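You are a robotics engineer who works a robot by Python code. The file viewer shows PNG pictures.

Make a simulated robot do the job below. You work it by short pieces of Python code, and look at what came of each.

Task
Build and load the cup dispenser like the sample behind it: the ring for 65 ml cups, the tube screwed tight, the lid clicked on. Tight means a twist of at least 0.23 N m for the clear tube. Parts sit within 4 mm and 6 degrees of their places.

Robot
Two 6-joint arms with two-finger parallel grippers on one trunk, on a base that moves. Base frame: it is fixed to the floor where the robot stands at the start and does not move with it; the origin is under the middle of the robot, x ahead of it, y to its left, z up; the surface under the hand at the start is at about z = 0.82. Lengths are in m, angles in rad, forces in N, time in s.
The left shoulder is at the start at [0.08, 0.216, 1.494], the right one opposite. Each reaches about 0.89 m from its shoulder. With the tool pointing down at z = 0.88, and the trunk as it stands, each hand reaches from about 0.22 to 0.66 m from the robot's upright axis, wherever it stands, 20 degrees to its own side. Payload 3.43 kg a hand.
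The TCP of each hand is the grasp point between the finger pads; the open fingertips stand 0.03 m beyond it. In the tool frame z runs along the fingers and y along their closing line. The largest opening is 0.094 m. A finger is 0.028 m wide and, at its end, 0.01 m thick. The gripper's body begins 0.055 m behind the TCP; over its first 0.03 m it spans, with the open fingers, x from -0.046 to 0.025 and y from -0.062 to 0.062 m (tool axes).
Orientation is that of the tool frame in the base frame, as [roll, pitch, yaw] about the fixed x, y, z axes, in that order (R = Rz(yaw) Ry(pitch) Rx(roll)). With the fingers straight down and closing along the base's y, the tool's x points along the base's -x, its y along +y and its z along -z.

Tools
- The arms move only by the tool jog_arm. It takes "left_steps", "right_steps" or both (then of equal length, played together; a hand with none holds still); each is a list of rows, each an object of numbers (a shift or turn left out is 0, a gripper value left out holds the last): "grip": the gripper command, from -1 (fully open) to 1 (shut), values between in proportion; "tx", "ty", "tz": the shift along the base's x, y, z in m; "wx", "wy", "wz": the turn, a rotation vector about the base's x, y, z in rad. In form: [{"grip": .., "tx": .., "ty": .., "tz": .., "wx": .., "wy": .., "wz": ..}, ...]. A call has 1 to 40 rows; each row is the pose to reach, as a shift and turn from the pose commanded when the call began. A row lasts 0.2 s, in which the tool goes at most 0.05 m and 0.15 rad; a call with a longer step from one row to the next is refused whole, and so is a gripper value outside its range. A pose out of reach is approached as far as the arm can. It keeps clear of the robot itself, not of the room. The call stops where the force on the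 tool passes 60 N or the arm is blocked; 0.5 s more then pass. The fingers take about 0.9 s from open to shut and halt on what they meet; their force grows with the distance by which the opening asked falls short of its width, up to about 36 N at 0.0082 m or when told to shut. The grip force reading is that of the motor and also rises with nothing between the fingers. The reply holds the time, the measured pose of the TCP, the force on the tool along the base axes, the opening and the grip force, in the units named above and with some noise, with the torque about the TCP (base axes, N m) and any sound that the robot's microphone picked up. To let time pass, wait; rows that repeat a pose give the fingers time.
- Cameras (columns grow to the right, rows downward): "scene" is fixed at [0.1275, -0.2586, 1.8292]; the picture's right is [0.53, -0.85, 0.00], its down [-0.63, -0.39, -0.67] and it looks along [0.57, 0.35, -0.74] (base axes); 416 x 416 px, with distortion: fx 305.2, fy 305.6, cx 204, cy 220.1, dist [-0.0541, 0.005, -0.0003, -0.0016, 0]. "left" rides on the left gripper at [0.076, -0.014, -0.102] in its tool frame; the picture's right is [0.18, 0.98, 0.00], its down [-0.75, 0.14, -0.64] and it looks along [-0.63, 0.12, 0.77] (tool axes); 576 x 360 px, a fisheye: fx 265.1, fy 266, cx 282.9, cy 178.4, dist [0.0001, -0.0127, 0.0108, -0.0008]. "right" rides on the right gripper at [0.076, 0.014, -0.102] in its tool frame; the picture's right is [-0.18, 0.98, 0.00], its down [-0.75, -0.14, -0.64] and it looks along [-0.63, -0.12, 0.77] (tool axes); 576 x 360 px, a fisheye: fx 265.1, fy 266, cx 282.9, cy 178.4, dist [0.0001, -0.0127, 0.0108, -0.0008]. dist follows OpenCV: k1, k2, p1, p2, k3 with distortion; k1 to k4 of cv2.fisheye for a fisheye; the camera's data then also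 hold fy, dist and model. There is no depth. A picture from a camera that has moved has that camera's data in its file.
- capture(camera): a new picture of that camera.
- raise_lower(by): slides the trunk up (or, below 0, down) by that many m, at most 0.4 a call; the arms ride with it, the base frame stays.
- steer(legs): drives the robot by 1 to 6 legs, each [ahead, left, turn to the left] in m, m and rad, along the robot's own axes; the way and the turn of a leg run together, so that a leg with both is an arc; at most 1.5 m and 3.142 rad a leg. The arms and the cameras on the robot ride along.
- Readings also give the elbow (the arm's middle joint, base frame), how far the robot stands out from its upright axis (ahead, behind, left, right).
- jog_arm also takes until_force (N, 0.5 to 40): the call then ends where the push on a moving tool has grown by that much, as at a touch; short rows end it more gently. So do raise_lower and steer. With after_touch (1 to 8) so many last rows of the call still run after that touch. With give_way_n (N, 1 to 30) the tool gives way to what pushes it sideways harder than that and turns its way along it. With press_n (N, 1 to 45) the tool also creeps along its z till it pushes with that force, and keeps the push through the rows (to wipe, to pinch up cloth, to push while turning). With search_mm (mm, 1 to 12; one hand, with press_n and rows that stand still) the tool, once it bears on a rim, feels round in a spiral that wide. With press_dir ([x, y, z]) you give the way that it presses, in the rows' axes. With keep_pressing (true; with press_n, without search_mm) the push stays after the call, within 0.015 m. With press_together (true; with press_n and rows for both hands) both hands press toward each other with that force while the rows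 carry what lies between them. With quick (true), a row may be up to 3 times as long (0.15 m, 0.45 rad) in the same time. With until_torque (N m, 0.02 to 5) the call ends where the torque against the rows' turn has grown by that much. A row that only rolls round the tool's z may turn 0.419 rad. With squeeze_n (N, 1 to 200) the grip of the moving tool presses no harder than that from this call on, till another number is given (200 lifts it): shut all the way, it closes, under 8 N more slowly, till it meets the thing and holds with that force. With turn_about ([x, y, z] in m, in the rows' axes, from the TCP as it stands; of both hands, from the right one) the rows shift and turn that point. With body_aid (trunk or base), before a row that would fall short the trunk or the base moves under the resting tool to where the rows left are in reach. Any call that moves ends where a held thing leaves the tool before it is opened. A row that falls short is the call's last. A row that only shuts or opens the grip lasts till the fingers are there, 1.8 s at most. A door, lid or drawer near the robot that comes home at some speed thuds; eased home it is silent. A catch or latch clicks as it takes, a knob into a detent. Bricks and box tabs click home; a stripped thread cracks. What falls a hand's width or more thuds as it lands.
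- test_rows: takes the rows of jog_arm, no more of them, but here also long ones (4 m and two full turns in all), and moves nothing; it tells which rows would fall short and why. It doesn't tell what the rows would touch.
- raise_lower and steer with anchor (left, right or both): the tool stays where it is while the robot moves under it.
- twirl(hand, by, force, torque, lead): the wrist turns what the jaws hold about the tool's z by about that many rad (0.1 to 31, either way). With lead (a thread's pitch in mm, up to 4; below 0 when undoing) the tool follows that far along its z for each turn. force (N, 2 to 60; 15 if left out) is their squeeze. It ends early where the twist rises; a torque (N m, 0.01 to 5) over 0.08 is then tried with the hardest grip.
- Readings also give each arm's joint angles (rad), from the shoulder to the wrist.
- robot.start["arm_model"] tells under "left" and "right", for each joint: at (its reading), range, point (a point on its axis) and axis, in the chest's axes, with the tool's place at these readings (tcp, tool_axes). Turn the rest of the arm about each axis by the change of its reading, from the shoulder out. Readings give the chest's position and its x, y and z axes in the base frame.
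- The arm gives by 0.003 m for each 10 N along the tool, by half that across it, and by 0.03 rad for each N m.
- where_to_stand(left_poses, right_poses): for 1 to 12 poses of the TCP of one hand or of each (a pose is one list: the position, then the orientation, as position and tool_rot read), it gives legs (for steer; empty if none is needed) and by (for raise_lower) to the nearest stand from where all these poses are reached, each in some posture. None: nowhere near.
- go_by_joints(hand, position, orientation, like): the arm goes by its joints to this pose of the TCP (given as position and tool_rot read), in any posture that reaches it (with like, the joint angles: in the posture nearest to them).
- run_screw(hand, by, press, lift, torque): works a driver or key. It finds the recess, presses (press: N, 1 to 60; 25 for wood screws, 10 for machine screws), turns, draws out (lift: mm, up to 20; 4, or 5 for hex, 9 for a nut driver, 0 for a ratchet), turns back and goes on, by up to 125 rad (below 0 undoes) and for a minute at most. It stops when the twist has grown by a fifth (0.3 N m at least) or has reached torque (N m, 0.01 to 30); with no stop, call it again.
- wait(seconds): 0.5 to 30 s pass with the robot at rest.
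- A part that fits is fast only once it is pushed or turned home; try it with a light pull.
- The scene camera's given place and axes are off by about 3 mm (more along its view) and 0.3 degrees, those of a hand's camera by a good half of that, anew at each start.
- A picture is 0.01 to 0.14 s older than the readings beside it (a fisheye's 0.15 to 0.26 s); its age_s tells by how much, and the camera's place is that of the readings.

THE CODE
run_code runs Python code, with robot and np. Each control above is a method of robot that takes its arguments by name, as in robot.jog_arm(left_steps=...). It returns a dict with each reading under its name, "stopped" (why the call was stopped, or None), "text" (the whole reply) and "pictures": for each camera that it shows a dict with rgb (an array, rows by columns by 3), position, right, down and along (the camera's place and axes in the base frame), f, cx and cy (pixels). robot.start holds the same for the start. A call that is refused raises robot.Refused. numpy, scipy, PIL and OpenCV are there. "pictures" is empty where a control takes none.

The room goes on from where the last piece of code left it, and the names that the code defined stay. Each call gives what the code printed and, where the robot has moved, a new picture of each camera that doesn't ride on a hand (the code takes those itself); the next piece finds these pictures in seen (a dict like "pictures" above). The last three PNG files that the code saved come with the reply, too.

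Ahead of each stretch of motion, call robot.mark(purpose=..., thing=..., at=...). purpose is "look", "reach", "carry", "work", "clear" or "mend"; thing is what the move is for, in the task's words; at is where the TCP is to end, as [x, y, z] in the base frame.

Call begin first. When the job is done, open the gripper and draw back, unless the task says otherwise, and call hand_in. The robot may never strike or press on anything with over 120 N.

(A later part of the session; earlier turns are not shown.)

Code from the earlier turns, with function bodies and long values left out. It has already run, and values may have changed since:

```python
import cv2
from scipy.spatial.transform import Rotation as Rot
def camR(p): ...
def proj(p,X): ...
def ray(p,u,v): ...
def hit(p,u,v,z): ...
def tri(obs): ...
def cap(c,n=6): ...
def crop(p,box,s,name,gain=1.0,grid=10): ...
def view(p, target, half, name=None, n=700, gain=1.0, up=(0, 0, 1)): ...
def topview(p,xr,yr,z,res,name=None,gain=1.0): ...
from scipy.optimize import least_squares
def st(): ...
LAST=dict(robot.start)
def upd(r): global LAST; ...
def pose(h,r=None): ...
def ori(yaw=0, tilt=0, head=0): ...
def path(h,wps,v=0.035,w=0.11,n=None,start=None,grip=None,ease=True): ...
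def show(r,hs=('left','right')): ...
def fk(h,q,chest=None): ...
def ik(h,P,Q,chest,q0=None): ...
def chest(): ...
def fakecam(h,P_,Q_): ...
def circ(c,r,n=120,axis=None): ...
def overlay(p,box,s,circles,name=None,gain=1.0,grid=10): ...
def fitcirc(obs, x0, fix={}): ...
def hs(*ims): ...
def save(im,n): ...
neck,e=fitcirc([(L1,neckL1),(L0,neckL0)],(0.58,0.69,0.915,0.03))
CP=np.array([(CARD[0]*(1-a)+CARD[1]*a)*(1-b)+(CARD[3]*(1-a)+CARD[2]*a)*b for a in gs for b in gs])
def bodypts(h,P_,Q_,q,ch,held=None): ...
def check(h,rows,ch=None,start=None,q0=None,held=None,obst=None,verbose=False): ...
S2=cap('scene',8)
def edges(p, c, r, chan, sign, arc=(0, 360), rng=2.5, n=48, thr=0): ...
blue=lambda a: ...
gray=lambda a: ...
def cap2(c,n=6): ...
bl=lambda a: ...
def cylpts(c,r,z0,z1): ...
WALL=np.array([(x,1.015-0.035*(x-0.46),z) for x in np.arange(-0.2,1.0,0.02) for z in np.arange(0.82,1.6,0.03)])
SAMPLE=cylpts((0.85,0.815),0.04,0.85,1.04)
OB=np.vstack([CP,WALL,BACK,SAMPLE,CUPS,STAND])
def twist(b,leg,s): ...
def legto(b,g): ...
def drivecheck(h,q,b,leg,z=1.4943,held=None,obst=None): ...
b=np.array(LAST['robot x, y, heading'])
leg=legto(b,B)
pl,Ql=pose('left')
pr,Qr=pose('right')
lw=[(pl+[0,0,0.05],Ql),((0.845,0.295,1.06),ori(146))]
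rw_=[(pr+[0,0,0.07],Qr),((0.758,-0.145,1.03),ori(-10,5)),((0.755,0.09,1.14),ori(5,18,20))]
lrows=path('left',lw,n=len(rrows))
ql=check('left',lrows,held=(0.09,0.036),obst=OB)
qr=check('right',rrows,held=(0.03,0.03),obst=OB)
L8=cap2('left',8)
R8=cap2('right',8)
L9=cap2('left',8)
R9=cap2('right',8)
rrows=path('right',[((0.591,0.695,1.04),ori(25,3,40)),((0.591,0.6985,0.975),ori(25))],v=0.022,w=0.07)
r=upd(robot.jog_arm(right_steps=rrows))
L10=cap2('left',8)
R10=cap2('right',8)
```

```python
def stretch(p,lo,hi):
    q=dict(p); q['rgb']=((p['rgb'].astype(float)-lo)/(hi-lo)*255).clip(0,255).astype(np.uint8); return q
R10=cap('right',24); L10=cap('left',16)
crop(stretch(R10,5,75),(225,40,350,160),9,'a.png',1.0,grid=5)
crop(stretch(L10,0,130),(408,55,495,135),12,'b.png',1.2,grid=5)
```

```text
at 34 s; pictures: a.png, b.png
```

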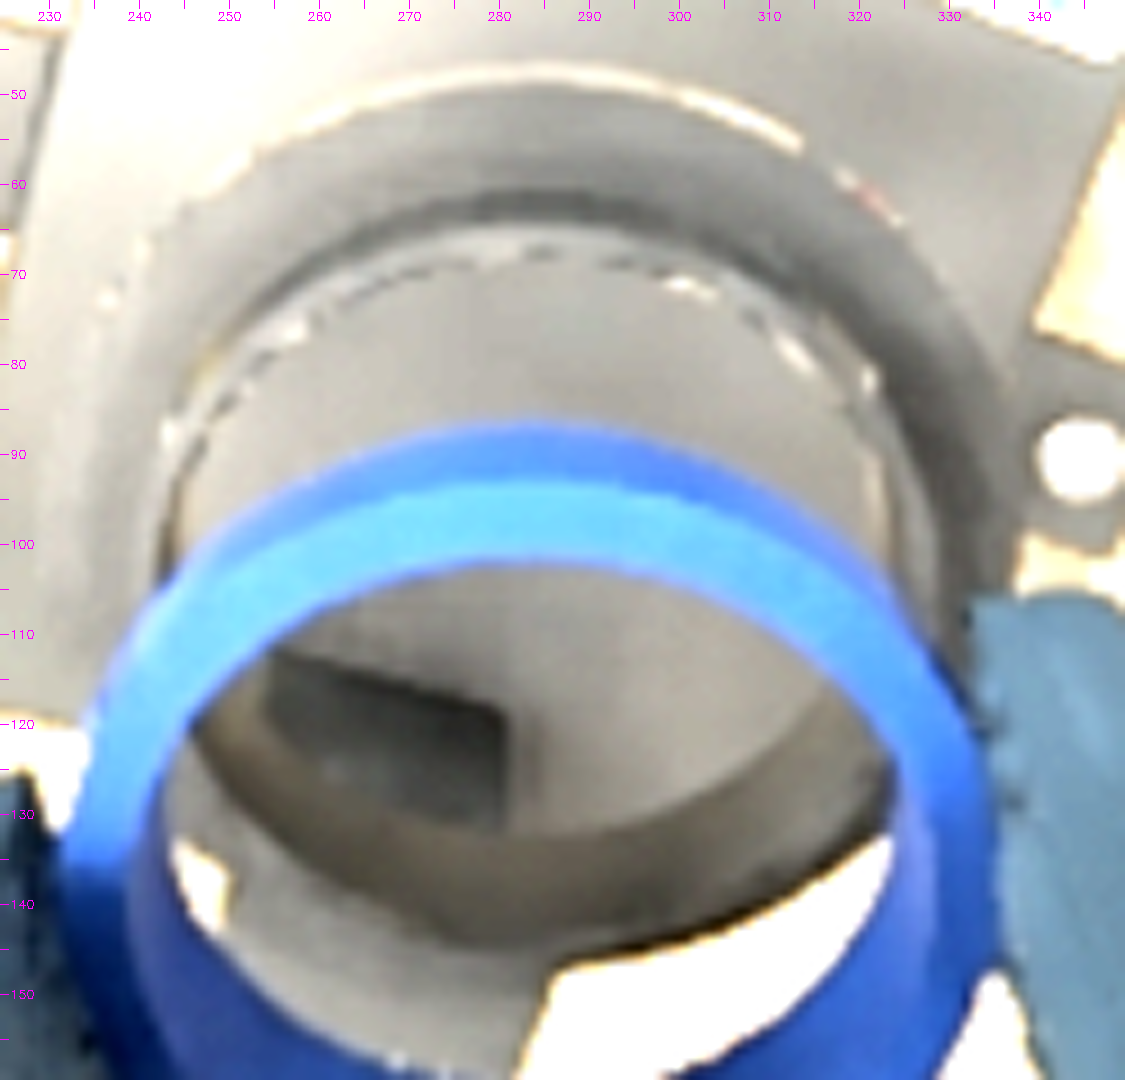

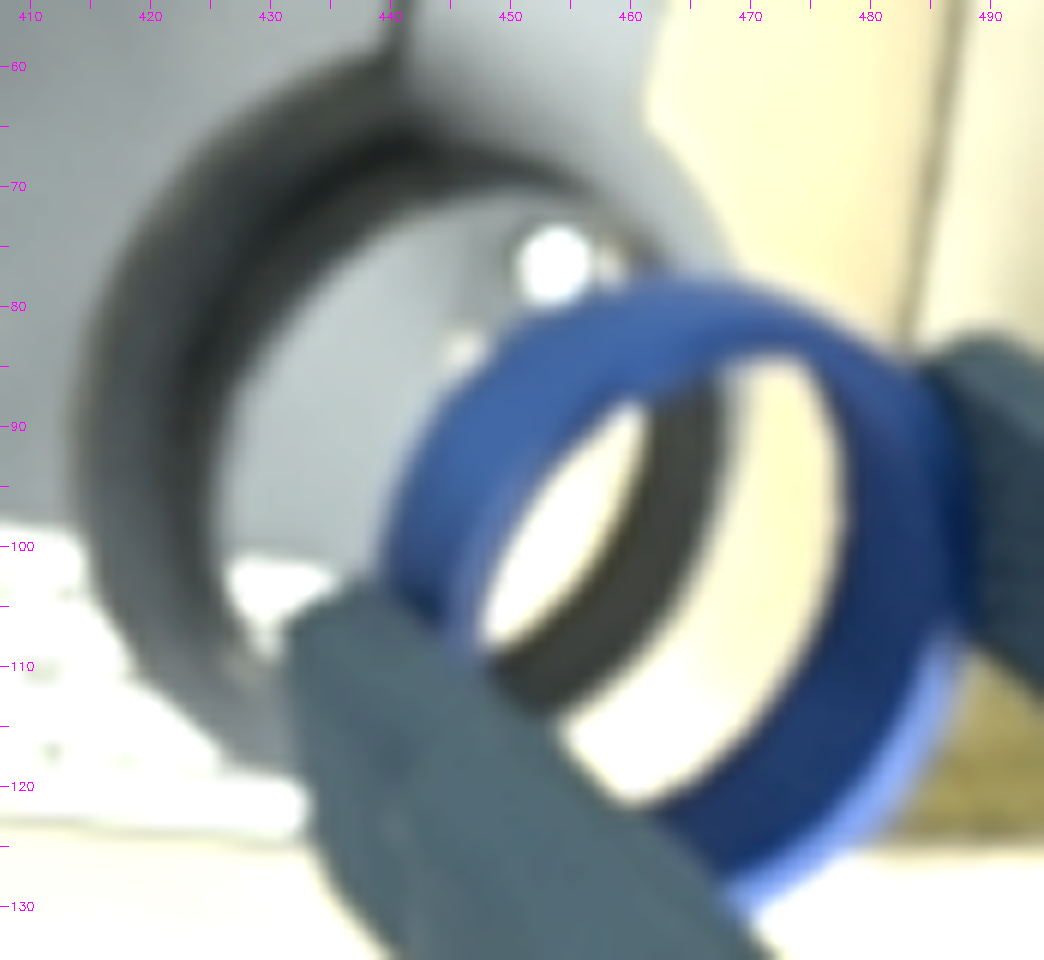

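```python
def cres(p,pts,c,r,axis=None):
    uv=proj(p,circ(c,r,720,axis)); out=[]
    for q in np.array(pts,float):
        d=np.linalg.norm(uv-q,axis=1); i=min(d.argmin(),719); t=uv[i+1]-uv[i]; t/=np.linalg.norm(t)+1e-12
        e=q-uv[i]; out.append(e[0]*t[1]-e[1]*t[0])
    return out
def fitm(obs,par,fix=()):
    # obs: (p,pts,zname,rname); par: dict with x,y,(ax,ay) and names
    names=[k for k in par if k not in fix]
    def f(v):
        d=dict(par); d.update(zip(names,v)); out=[]
        ax=Rot.from_rotvec([d.get('ax',0),d.get('ay',0),0]); z0=d[obs[0][2]]
        for p,pts,zn,rn in obs: out+=cres(p,pts,np.array([d['x'],d['y'],z0])+ax.apply([0,0,d[zn]-z0]),d[rn],ax)
        return np.array(out)
    x0=np.array([par[k] for k in names],float)
    def jac(v):
        f0=f(v); return np.array([(f(v+np.eye(len(v))[i]*1e-5)-f0)/1e-5 for i in range(len(v))]).T
    s=least_squares(f,x0,jac=jac,x_scale=0.001,loss='soft_l1')
    d=dict(par); d.update(zip(names,s.x)); print({k:round(float(v),4) for k,v in d.items()},'rms',round(float(np.sqrt(np.mean(s.fun**2))),2)); return d
nRo=[(242.3,93),(249,79),(260,70),(272,65.5),(285,64.3),(298,66),(310,71),(320,80),(326,91),(328.7,102),(322,133.5),(310,141),(298,145.3),(288,147)]
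nRi=[(246,91),(252,81),(262,73),(274,69),(285,68),(297,69.7),(309,75.5),(318,84),(315,135),(305,141),(293,143.5),(278,144),(262,138.5),(250,127)]
nRb=[(255,120),(265,129),(283,132.8),(298,130.3),(310,123),(316,116)]
nLi=[(425.7,97),(427,88),(432,79),(440,72.5),(449,70.2),(456,72)]
nLo=[(468.3,92),(466.5,102),(461,110),(455,115)]
nLb=[(461.3,90),(459.5,98),(455,104.5),(450,108.3)]
N=fitm([(R10,nRo,'z','ro'),(R10,nRi,'z','ri'),(R10,nRb,'zb','ri'),(L10,nLi,'z','ri'),(L10,nLo,'z','ro'),(L10,nLb,'zb','ri')],dict(x=.59,y=.6985,z=.913,zb=.9,ro=.031,ri=.0285))
gRo=[(231,137),(237,115),(255,99),(284,92.7),(305,96.5),(322,108),(335.5,135),(320,170),(300,180),(283,182.3),(262,178),(245,168)]
gRi=[(245.5,119),(256,108),(270,102.7),(284,101.3),(300,103.5),(314,111),(323.5,122),(239,140),(284,176.5),(328.5,140)]
gRb=[(246,139),(256,152),(270,159.5),(285,161.5),(302,158),(315,149),(322,138)]
gLi=[(447.5,105),(450.5,97),(455,91),(462,86.5),(470,84),(486,107),(481.5,118),(475,124.5),(468,128)]
gLo=[(487.5,110),(484,119),(477,126.5),(471,130.5),(482,84),(473,79.7)]
gLb=[(476.5,88),(478,97),(476,107),(470,116),(462,121)]
G=fitm([(R10,gRo,'z','ro'),(R10,gRi,'z','ri'),(R10,gRb,'zb','ri'),(L10,gLi,'z','ri'),(L10,gLo,'z','ro'),(L10,gLb,'zb','ri')],dict(x=.59,y=.6985,z=.953,zb=.938,ro=.0295,ri=.0248))
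G2=fitm([(R10,gRo,'z','ro'),(R10,gRi,'z','ri'),(R10,gRb,'zb','ri'),(L10,gLi,'z','ri'),(L10,gLo,'z','ro'),(L10,gLb,'zb','ri')],dict(G,ax=0.,ay=0.))
fitm([(R10,nRo,'z','ro'),(R10,nRi,'z','ri'),(R10,nRb,'zb','ri')],N,fix=('z',))
fitm([(R10,gRo,'z','ro'),(R10,gRi,'z','ri'),(R10,gRb,'zb','ri')],G,fix=('z',))
print(pose('right')[0],pose('right')[1].apply([0,0,1]))
```

```text
{'x': 0.589, 'y': 0.6967, 'z': 0.9149, 'zb': 0.899, 'ro': 0.0309, 'ri': 0.0285} rms 0.97
{'x': 0.5914, 'y': 0.6962, 'z': 0.9539, 'zb': 0.9385, 'ro': 0.0292, 'ri': 0.0248} rms 0.63
{'x': 0.5916, 'y': 0.6963, 'z': 0.9537, 'zb': 0.9388, 'ro': 0.0295, 'ri': 0.025, 'ax': -0.0013, 'ay': 0.0303} rms 0.48
{'x': 0.5892, 'y': 0.6967, 'z': 0.9149, 'zb': 0.8974, 'ro': 0.0311, 'ri': 0.0286} rms 0.83
{'x': 0.5913, 'y': 0.6963, 'z': 0.9539, 'zb': 0.9384, 'ro': 0.0291, 'ri': 0.0246} rms 0.44
[0.5911 0.6966 0.9763] [-0.0022  0.0095 -1.    ]
at 34 s; pictures: none, as the robot has not moved
```

```python
p,Q=pose('right'); d=np.array([N['x']-G['x'],N['y']-G['y'],0])
rrows=path('right',[(p+d+[0,0,-0.012],Q),(p+d+[0,0,-0.033],Q)],n=9)
robot.mark(purpose='carry',thing='blue ring',at=list(p+d+[0,0,-0.032]))
r=upd(robot.jog_arm(right_steps=rrows,until_force=3)); show(r,['right'])
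L11=cap2('left',8); R11=cap2('right',8)
overlay(L11,(400,45,520,160),8,[((N['x'],N['y'],N['z']),N['ro'])],'a.png',1.6,grid=10); overlay(R11,(205,50,365,195),7,[((N['x'],N['y'],N['z']),N['ro'])],'b.png',1.6,grid=10)
```

```text
t 36.6 stopped: stopped in row 9 (right hand): the force on the tool changed by as much as was asked; the commanded pose now lies on the row's line, as far along as the tool got
right [0.5895, 0.6965, 0.9465] [3.133, 0.0, -2.705] F [-0.1, -0.7, 1.3] T [-0.03, -0.01, -0.02] open 0.0579 gf 21.1 q [-0.445, 0.522, 0.0, 1.018, 0.005, -1.538, 0.363]
base [0.0723, 0.4877, 0.357] chest [0.0711, 0.4901, 1.4945]
["right joints allow a turn about the tool's z of: [2.618, -3.316]", 'stops so far: 1, the hardest at 62 N', "stopped in row 9 (right hand): the force on the tool changed by as much as was asked; the commanded pose now lies on the row's line, as far along as the tool got"]
at 37 s; pictures: scene, a.png, b.png
```

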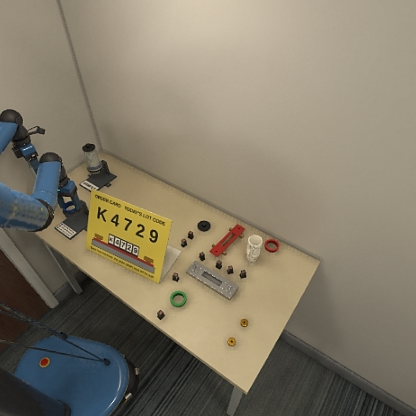

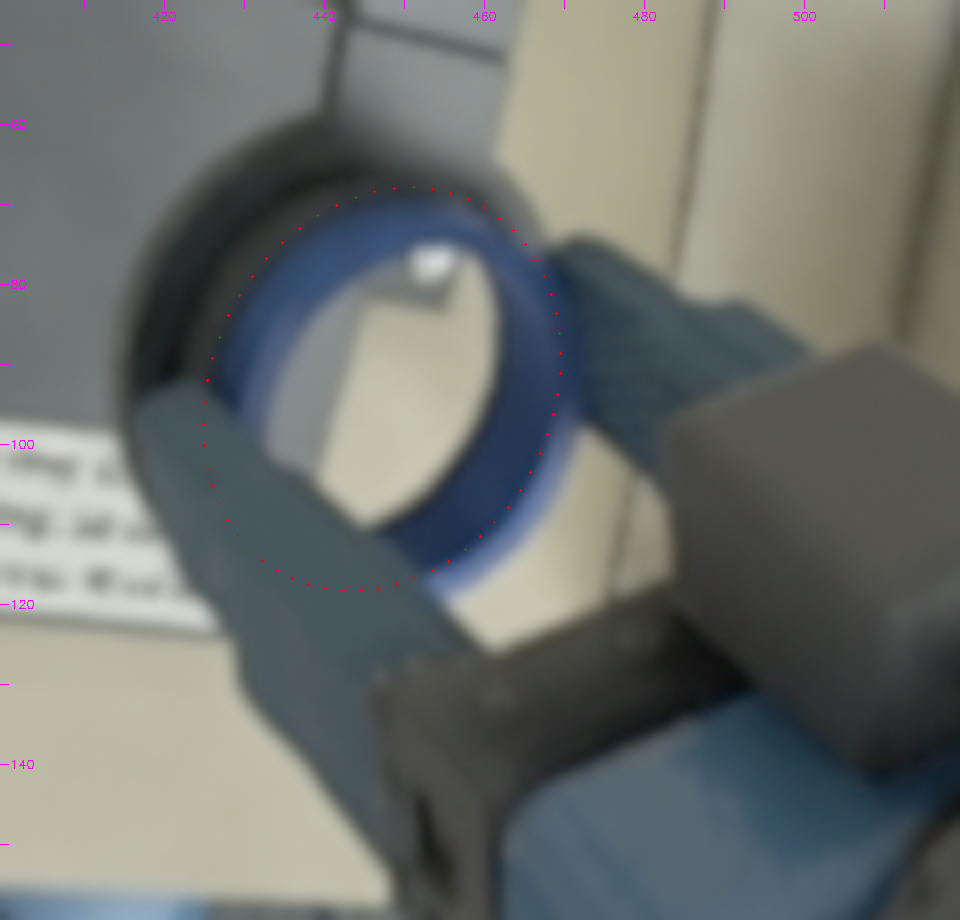

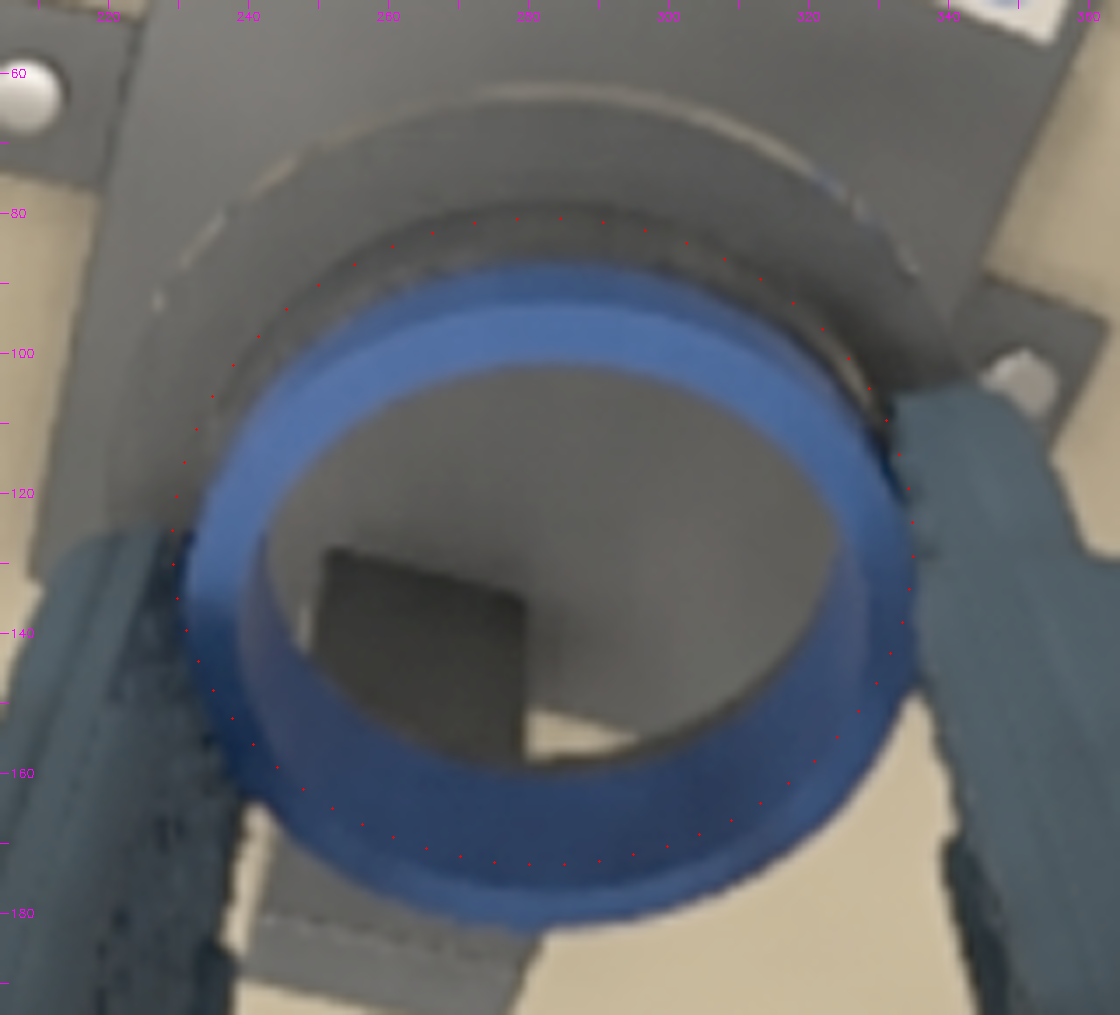

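```python
H=np.array([0.5893,0.6966])
maskR=np.zeros((360,576),np.uint8)
cv2.fillPoly(maskR,[np.array([(200,131),(214,166),(200,230),(387,205),(366,140),(365,102),(380,102),(397,124),(407,125),(435,185),(452,185),(465,205),(458,250),(488,360),(99,360),(116,272),(122,230),(135,226),(165,162),(188,133)])],1)
yy,xx=np.mgrid[:360,:576]; maskR[(xx-283)**2+(yy-178)**2>292**2]=1; maskR[[0,-1]]=1; maskR[:,[0,-1]]=1
DR=cv2.distanceTransform(1-maskR,cv2.DIST_L2,3)
def vis(h,P_,Q_,pts):
    uv=proj(fakecam(h,P_,Q_),pts)
    if h=='left': uv=np.c_[566-uv[:,0],uv[:,1]]
    u=uv.round().astype(int)
    if (u[:,0]<0).any() or (u[:,0]>575).any() or (u[:,1]<0).any() or (u[:,1]>359).any(): return -1
    return DR[u[:,1],u[:,0]].min()
tgt=np.vstack([circ((*H,0.9),0.04,8),circ((*H,1.015),0.03,8)])
SWEEP=np.vstack([cylpts(H,0.115,1.05,1.2),cylpts(H,0.065,0.95,1.05),np.array([(x,0.71+dy,1.2+dz) for x in np.arange(0.2,0.6,0.02) for dy in(-.045,0) for dz in(-.07,-.03,0,.04)])])
res=[]
for x in (.44,.47,.5):
  for y in (.44,.47,.5):
    for z in (.97,1.0,1.03,1.06):
      for yaw in (-30,-15,0,15,25):
        for tilt in (0,15,25):
          P_=np.array([x,y,z]); Q_=ori(yaw,tilt,30); v=vis('right',P_,Q_,tgt)
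          if v>3:
            q,e=ik('right',P_,Q_,chest(),LAST['right_joint angles'])
            if e<1e-4 and q[5]>-1.95:
              cl=min(np.linalg.norm(np.vstack([CP,SWEEP])-c,axis=1).min()-r for c,r,nm in bodypts('right',P_,Q_,q,chest()))
              res.append((round(np.linalg.norm(fakecam('right',P_,Q_)['position']-[*H,.92]),3),round(cl,3),x,y,z,yaw,tilt,v))
for a in sorted([a for a in res if a[1]>0.04])[:12]: print(a)
pl9=np.array([0.6047,0.879,1.0591])
save(hs(overlay(R9,(395,50,495,160),9,[((*pl9[:2],pl9[2]+0.0087),0.0297),((*pl9[:2],pl9[2]-0.096),0.036)],None,1.0),overlay(L9,(210,35,360,225),5,[((*pl9[:2],pl9[2]+0.0087),0.0297),((*pl9[:2],pl9[2]-0.096),0.036)],None,1.0)),'a.png')
```

```text
(np.float64(0.303), np.float64(0.046), 0.5, 0.5, 1.0, -15, 15, np.float32(11.46))
(np.float64(0.307), np.float64(0.049), 0.5, 0.5, 1.0, -15, 25, np.float32(18.145))
(np.float64(0.307), np.float64(0.056), 0.47, 0.5, 0.97, -15, 15, np.float32(7.64))
(np.float64(0.314), np.float64(0.065), 0.47, 0.5, 0.97, -15, 25, np.float32(27.695))
(np.float64(0.319), np.float64(0.047), 0.5, 0.5, 1.0, 0, 25, np.float32(13.693))
(np.float64(0.321), np.float64(0.049), 0.5, 0.47, 0.97, 0, 15, np.float32(12.415))
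(np.float64(0.321), np.float64(0.056), 0.47, 0.5, 1.0, -15, 15, np.float32(24.83))
(np.float64(0.323), np.float64(0.083), 0.44, 0.5, 0.97, -30, 25, np.float32(7.5136))
(np.float64(0.326), np.float64(0.043), 0.5, 0.47, 0.97, 0, 25, np.float32(30.56))
(np.float64(0.326), np.float64(0.054), 0.47, 0.5, 1.03, -30, 15, np.float32(7.64))
(np.float64(0.326), np.float64(0.057), 0.5, 0.47, 1.0, -15, 25, np.float32(10.505))
(np.float64(0.327), np.float64(0.065), 0.47, 0.5, 1.0, -15, 25, np.float32(34.1623))
at 37 s; pictures: a.png
```

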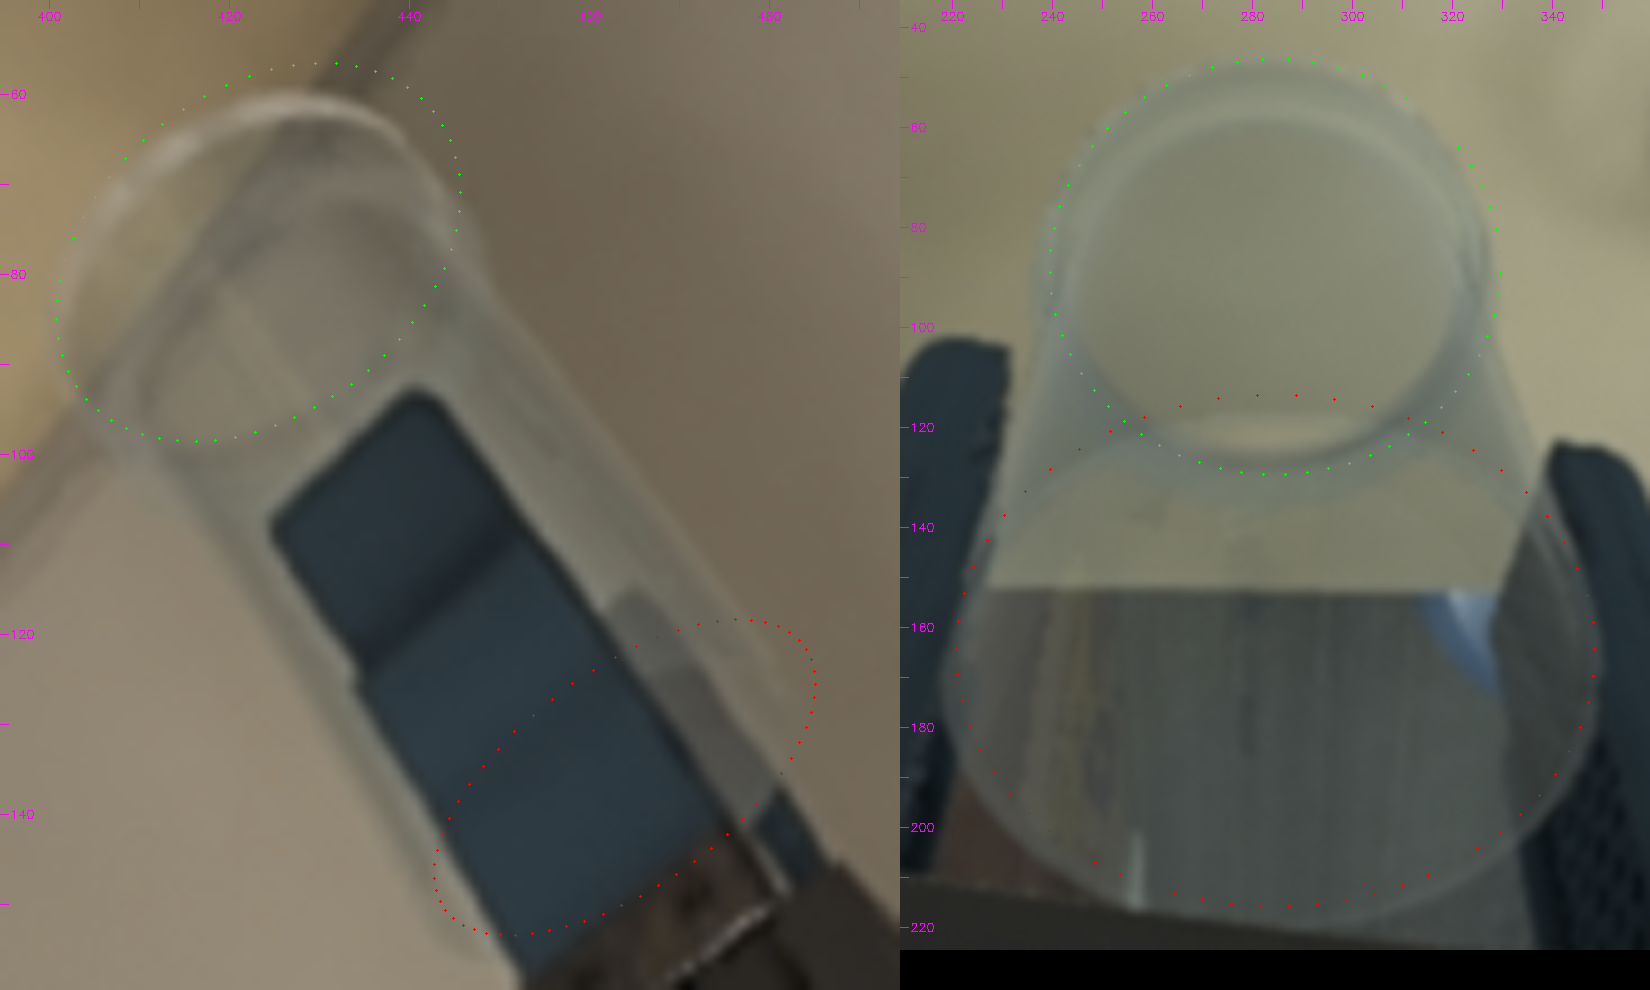

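```python
p,Q=pose('right')
rows=[dict(tz=0.0005,grip=-0.55)]*3
r2=path('right',[(p+[0,0,0.03],Q),((0.485,0.62,1.0),ori(10,10,30)),((0.47,0.50,1.0),ori(-15,20,30))],v=0.03,w=0.09,grip=(-0.55,-1))
check('right',r2,obst=CP)
robot.mark(purpose='clear',thing='blue ring',at=[0.47,0.50,1.0])
r=upd(robot.jog_arm(right_steps=rows+r2,squeeze_n=200)); show(r)
L12=cap2('left',8); R12=cap2('right',8)
overlay(L12,(405,50,480,130),12,[((*H,0.918),0.0295)],'a.png',1.6,grid=10)
crop(R12,(0,0,576,360),2,'b.png',1.2,grid=20)
view(R12,(*H,0.91),0.05,'c.png',gain=1.5)
```

```text
right rows 14 ik err 0.0 min q6 -1.75 clear (np.float64(0.046), 'finger', 4) end q [-0.3132 -0.3091  0.      2.1669 -0.05   -1.5123  0.9262]
t 41.3 stopped: None
left [0.6048, 0.877, 1.0594] [-3.135, -0.003, -0.239] F [-0.2, 0.4, -0.3] T [0.01, -0.02, -0.02] open 0.0591 gf 16.7 q [-0.07, 0.613, 0.0, 1.22, -0.003, -1.826, 2.618]
right [0.4709, 0.5004, 1.0] [2.901, 0.243, 2.849] F [-0.2, 1.1, 0.2] T [-0.01, 0.01, 0.02] open 0.0937 gf 0.1 q [-0.319, -0.3, 0.0, 2.166, -0.056, -1.529, 0.929]
base [0.0723, 0.4877, 0.357] chest [0.0711, 0.49, 1.4946]
["right joints allow a turn about the tool's z of: [1.92, -3.84]", 'stops so far: 1, the hardest at 62 N']
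at 41 s; pictures: scene, a.png, b.png, c.png
```

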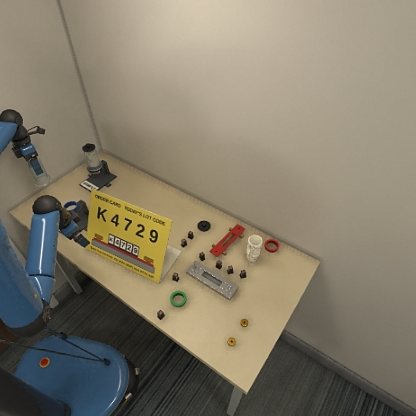

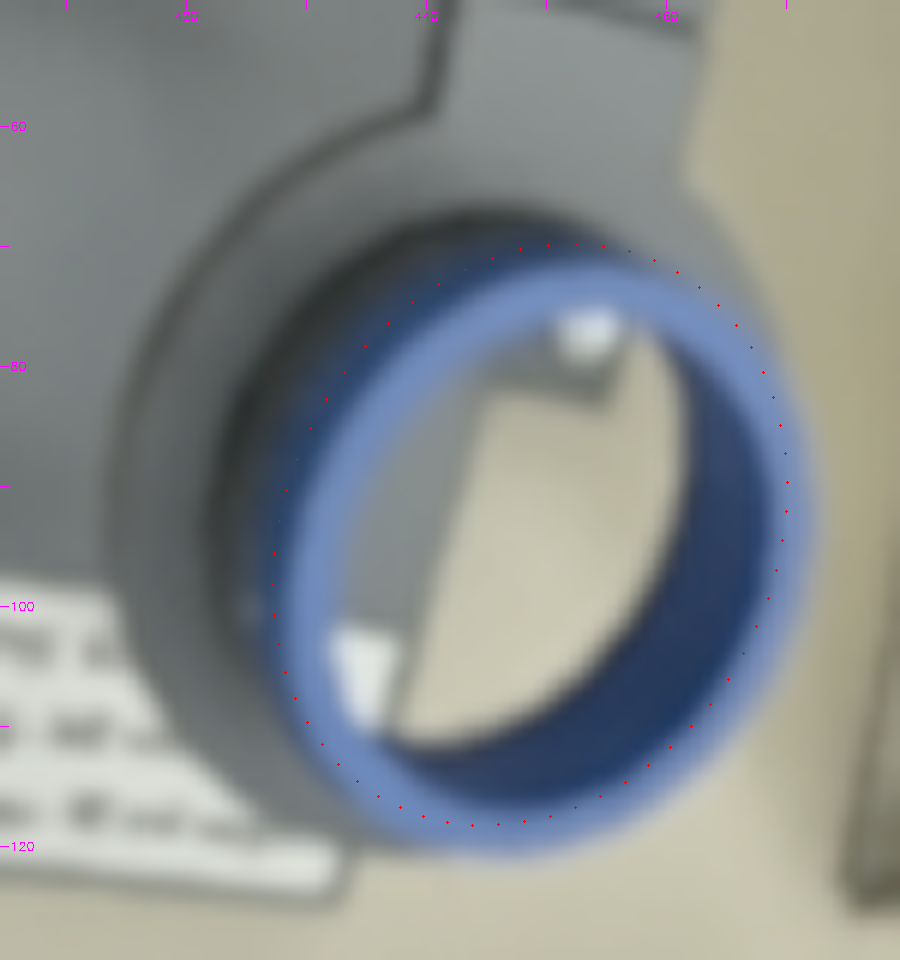

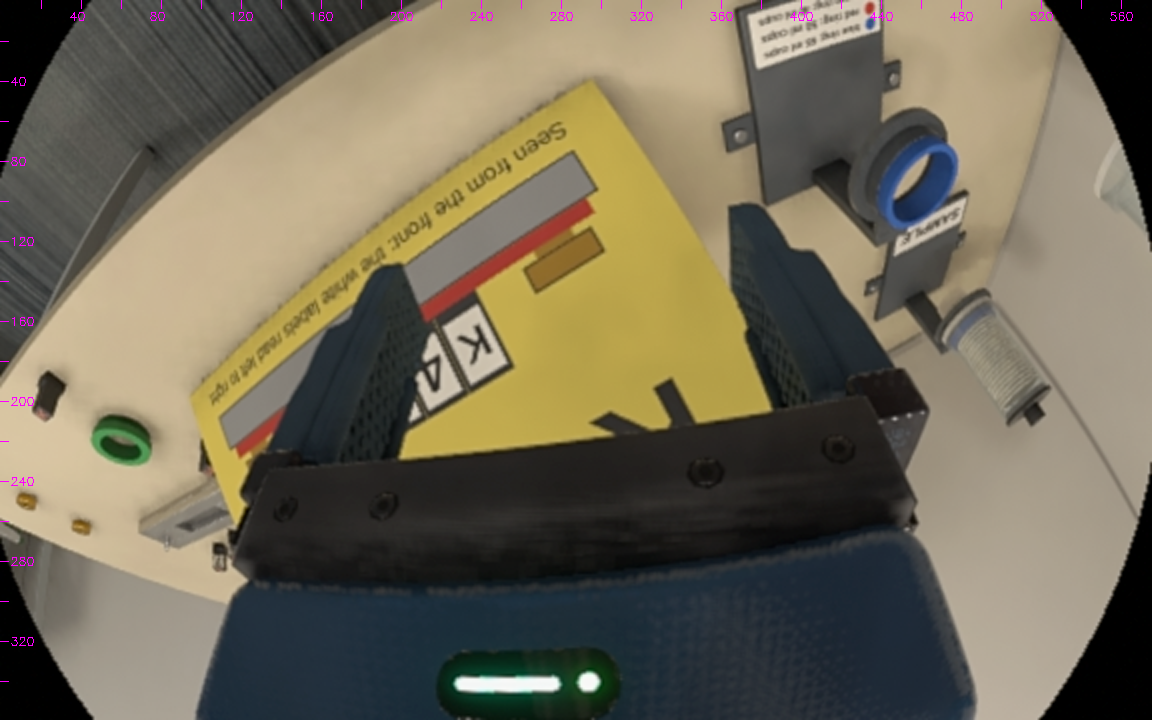

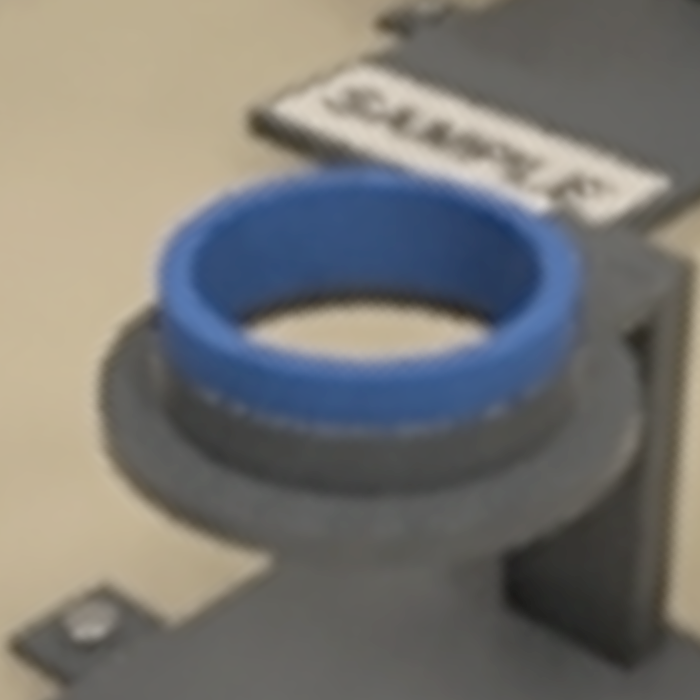

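```python
R12=cap('right',16)
eR=edges(R12,(*H,0.924),0.0295,blue,-1,arc=(-20,110),rng=3); eL=edges(L12,(*H,0.924),0.0295,blue,-1,arc=(160,330),rng=3)
iR=edges(R12,(*H,0.924),0.0248,blue,1,arc=(195,265),rng=3,n=12); iL=edges(L12,(*H,0.924),0.0248,blue,1,arc=(20,110),rng=3,n=12)
RS=fitm([(R12,eR,'z','ro'),(L12,eL,'z','ro'),(R12,iR,'z','ri'),(L12,iL,'z','ri')],dict(x=H[0],y=H[1],z=.924,ro=.0295,ri=.0248,ax=0.,ay=0.),fix=('ro','ri'))
SC=np.array([0.8441,0.8149])
a=overlay(R12,(415,45,490,125),9,[((RS['x'],RS['y'],RS['z']),0.0295),((RS['x'],RS['y'],0.915),0.031),((RS['x'],RS['y'],0.905),0.04)],None,1.4)
b_=overlay(R12,(460,135,535,215),9,[((*SC,RS['z']),0.0295),((*SC,0.915),0.031),((*SC,0.905),0.04)],None,1.2)
save(hs(a,b_),'a.png')
save(hs(view(R12,(*H,0.95),0.09,n=800,gain=1.3),view(R12,(*SC,0.95),0.09,n=800,gain=1.3)),'b.png')
```

```text
{'x': 0.5887, 'y': 0.6971, 'z': 0.9236, 'ro': 0.0295, 'ri': 0.0248, 'ax': -0.0309, 'ay': -0.0376} rms 0.46
at 41 s; pictures: a.png, b.png
```

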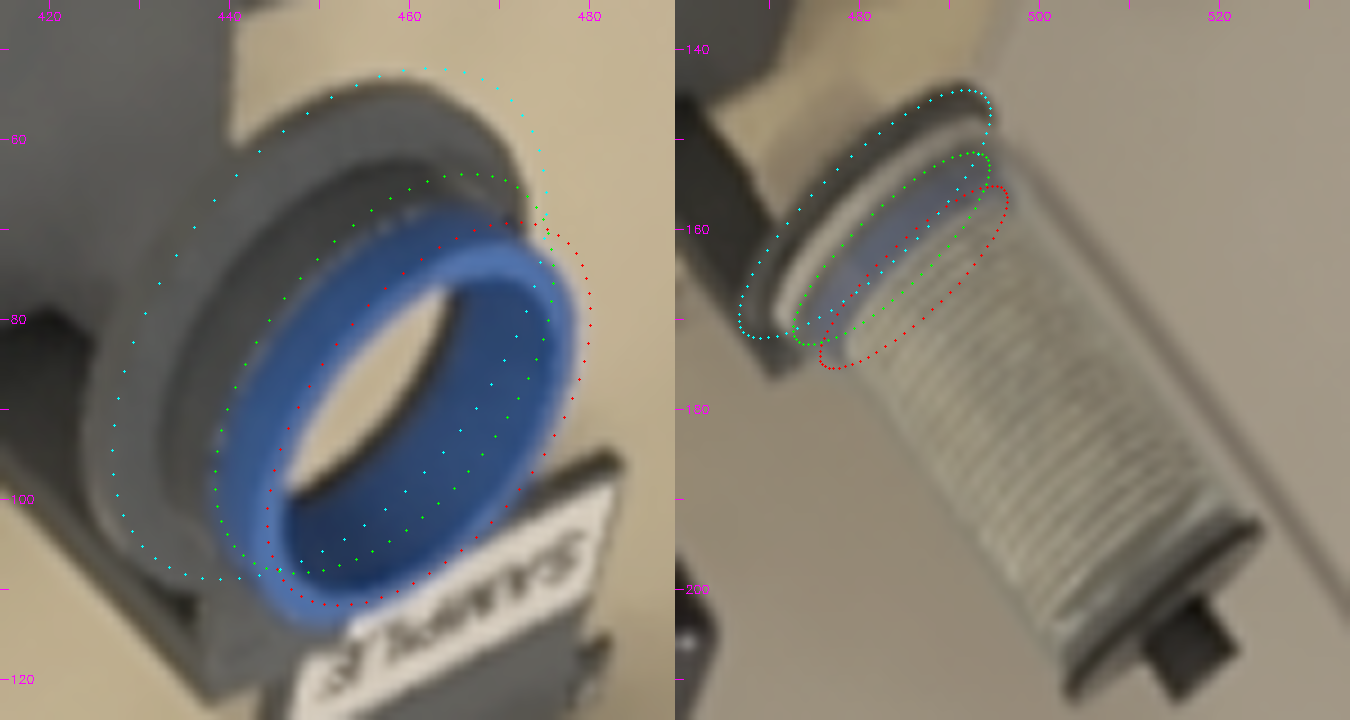

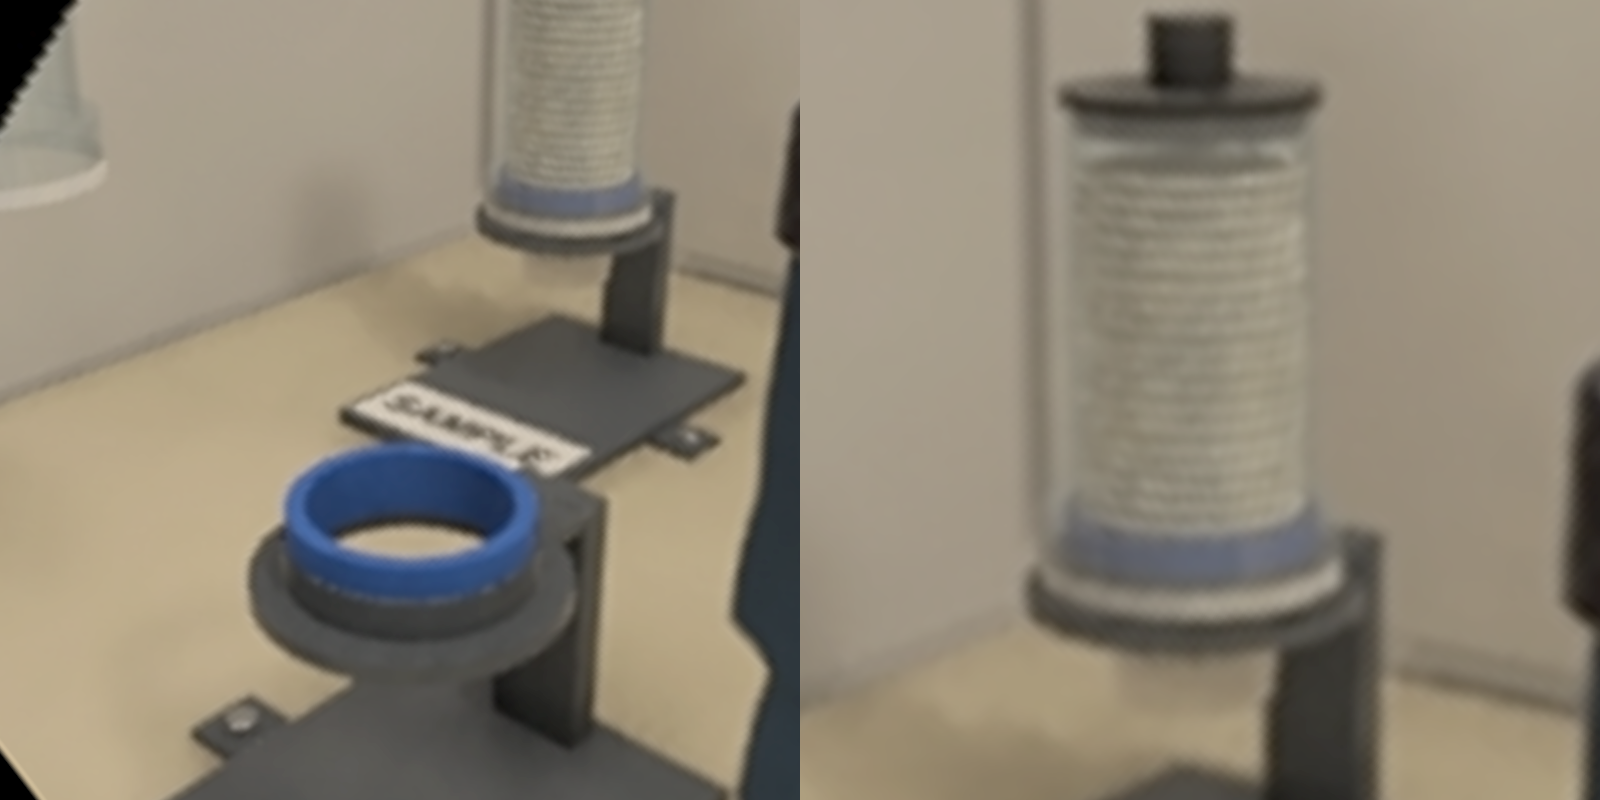

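```python
lrows=path('left',[((0.591,0.73,1.052),ori(160)),((H[0],H[1],1.036),ori(158))],v=0.024)
check('left',lrows,obst=np.vstack([CP,WALL,SAMPLE]))
robot.mark(purpose='carry',thing='clear tube',at=[H[0],H[1],1.005])
r=upd(robot.jog_arm(left_steps=lrows)); show(r)
L13=cap2('left',12); R13=cap2('right',12)
p,Q=pose('left')
overlay(L13,(220,25,350,150),8,[((*H,0.924),0.0295),(p+Q.apply([0,0,.096]),0.035)],'a.png',1.2,grid=5)
crop(R13,(415,45,550,180),8,'b.png',1.2,grid=5)
view(R13,(*H,0.96),0.08,'c.png',n=900,gain=1.3)
```

```text
left rows 11 ik err 0.0 min q6 -1.88 clear (np.float64(0.065), 'body', 0) end q [-0.4017  0.4902  0.      1.3487  0.0001 -1.839   2.8023]
t 44.5 stopped: None
left [0.5907, 0.6962, 1.0362] [-3.141, -0.007, -0.385] F [0.0, -0.5, 0.2] T [-0.02, 0.03, 0.02] open 0.0591 gf 17.9 q [-0.4, 0.49, 0.0, 1.356, 0.002, -1.841, 2.803]
right [0.4705, 0.5003, 0.9995] [2.901, 0.243, 2.851] F [0.1, 0.3, 0.9] T [0.0, 0.0, -0.03] open 0.0937 gf 0.2 q [-0.321, -0.302, 0.0, 2.166, -0.056, -1.527, 0.929]
base [0.0723, 0.4877, 0.357] chest [0.0713, 0.4901, 1.4946]
["left joints allow a turn about the tool's z of: [5.76, -0.175]", 'stops so far: 1, the hardest at 62 N']
at 45 s; pictures: scene, a.png, b.png, c.png
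```

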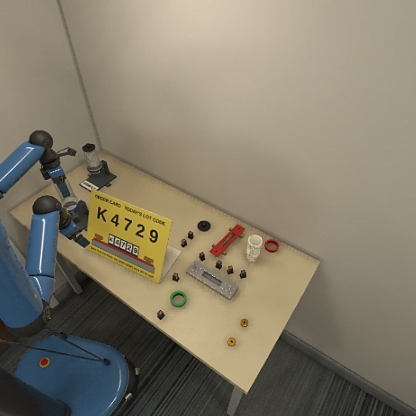

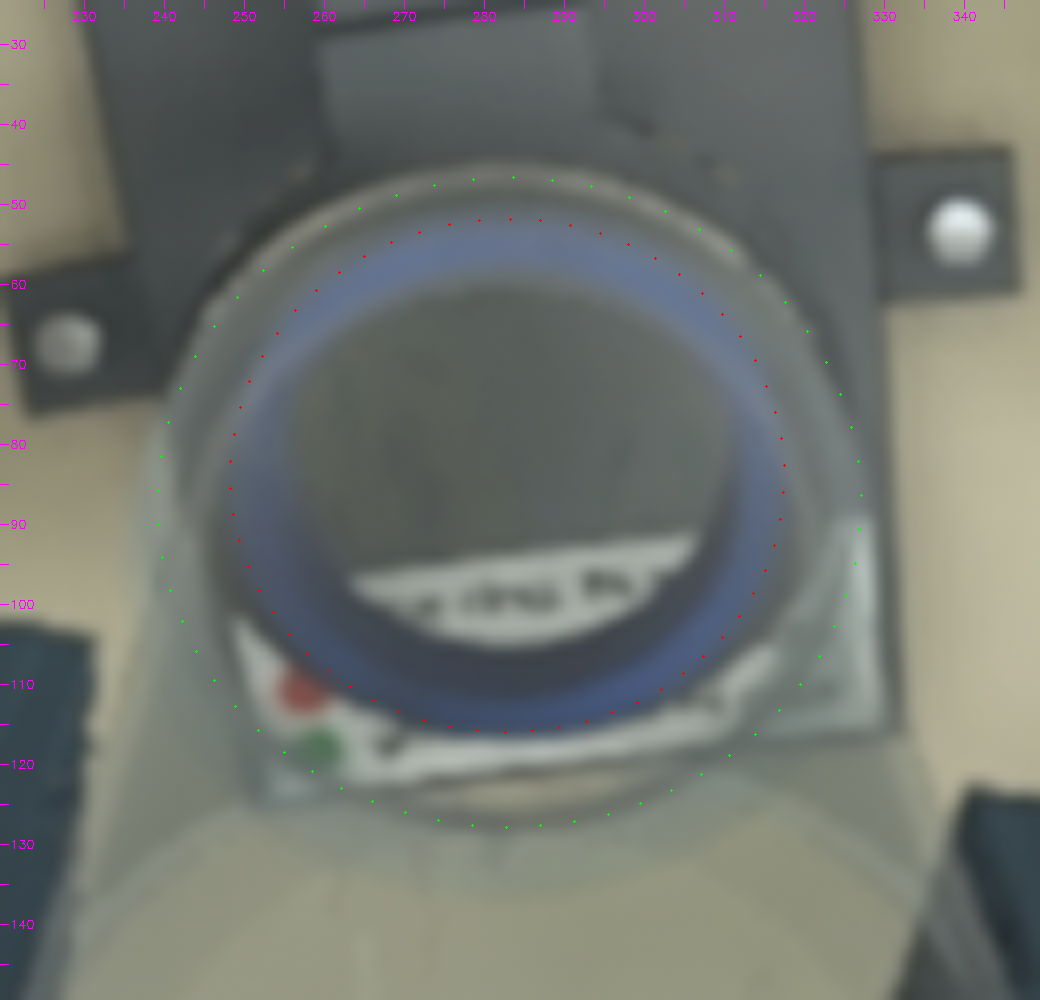

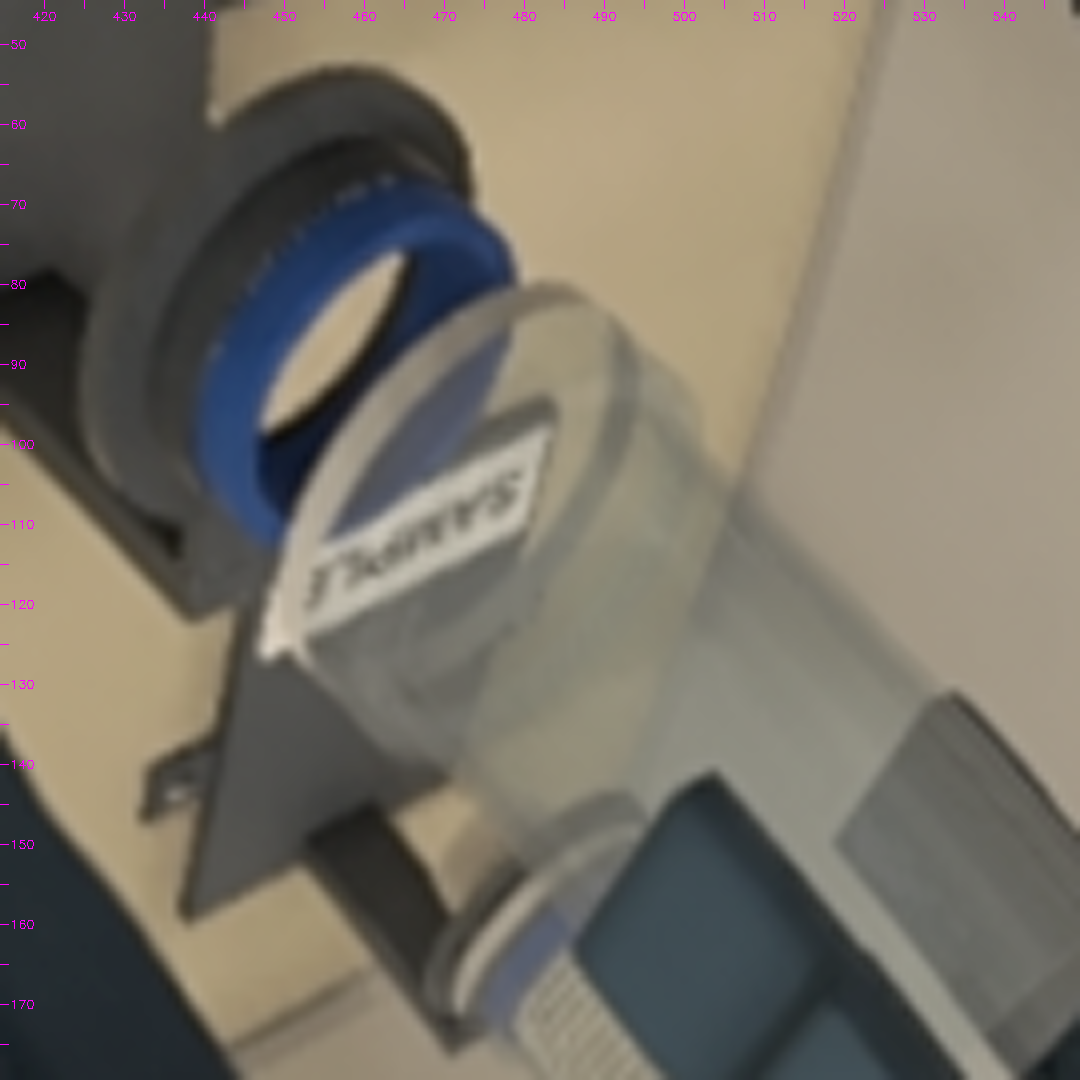

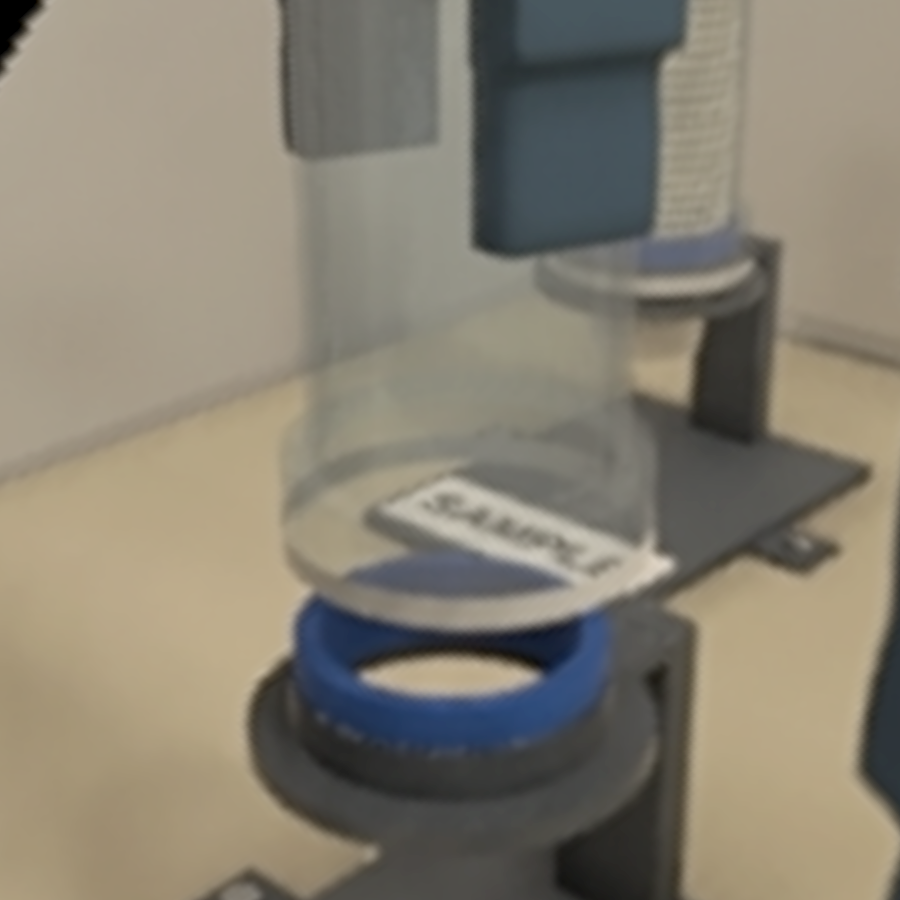

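```python
eL=edges(L13,(*H,0.924),0.0295,blue,-1,arc=(60,280),rng=3)
eR=edges(R13,(*H,0.924),0.0295,blue,-1,arc=(120,150),rng=4,n=5)
iR=edges(R13,(0.5905,0.6945,0.924),0.0248,blue,1,arc=(195,265),rng=3,n=12)
eR=[(478.7,78),(476,73.5),(471,70.8),(445.5,111),(443,105)]
RS2=fitm([(L13,eL,'z','ro'),(R13,iR,'z','ri'),(R13,eR,'z','ro')],dict(x=H[0],y=H[1],z=.924,ro=.0295,ri=.0248),fix=('ri',))
cR=[(449,118),(451,108),(455.5,98),(462,90),(470,84),(478,80.5),(484,79.8),(490,83.5),(451,126)]
cL=[(241,72),(246,61),(256,52),(268,46.5),(282,44.3),(296,46),(308,52),(318,62),(324,73)]
C=fitm([(R13,cR,'z','ro'),(L13,cL,'z','ro')],dict(x=H[0],y=H[1],z=.94,ro=.035))
a=overlay(R13,(415,45,520,150),8,[((RS2['x'],RS2['y'],RS2['z']),RS2['ro']),((C['x'],C['y'],C['z']),C['ro']),((C['x'],C['y'],C['z']+0.018),C['ro'])],None,1.2,grid=5)
b_=overlay(L13,(230,35,335,140),8,[((RS2['x'],RS2['y'],RS2['z']),RS2['ro']),((C['x'],C['y'],C['z']),C['ro'])],None,1.2,grid=5)
save(hs(a,b_),'a.png'); print(p+Q.apply([0,0,.096]),Q.apply([0,0,1]))
```

```text
{'x': 0.5888, 'y': 0.6967, 'z': 0.9244, 'ro': 0.0296, 'ri': 0.0248} rms 0.35
{'x': 0.5942, 'y': 0.6963, 'z': 0.94, 'ro': 0.0343} rms 0.45
[0.5913 0.696  0.9402] [ 0.0067 -0.0021 -1.    ]
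at 45 s; pictures: a.png
```

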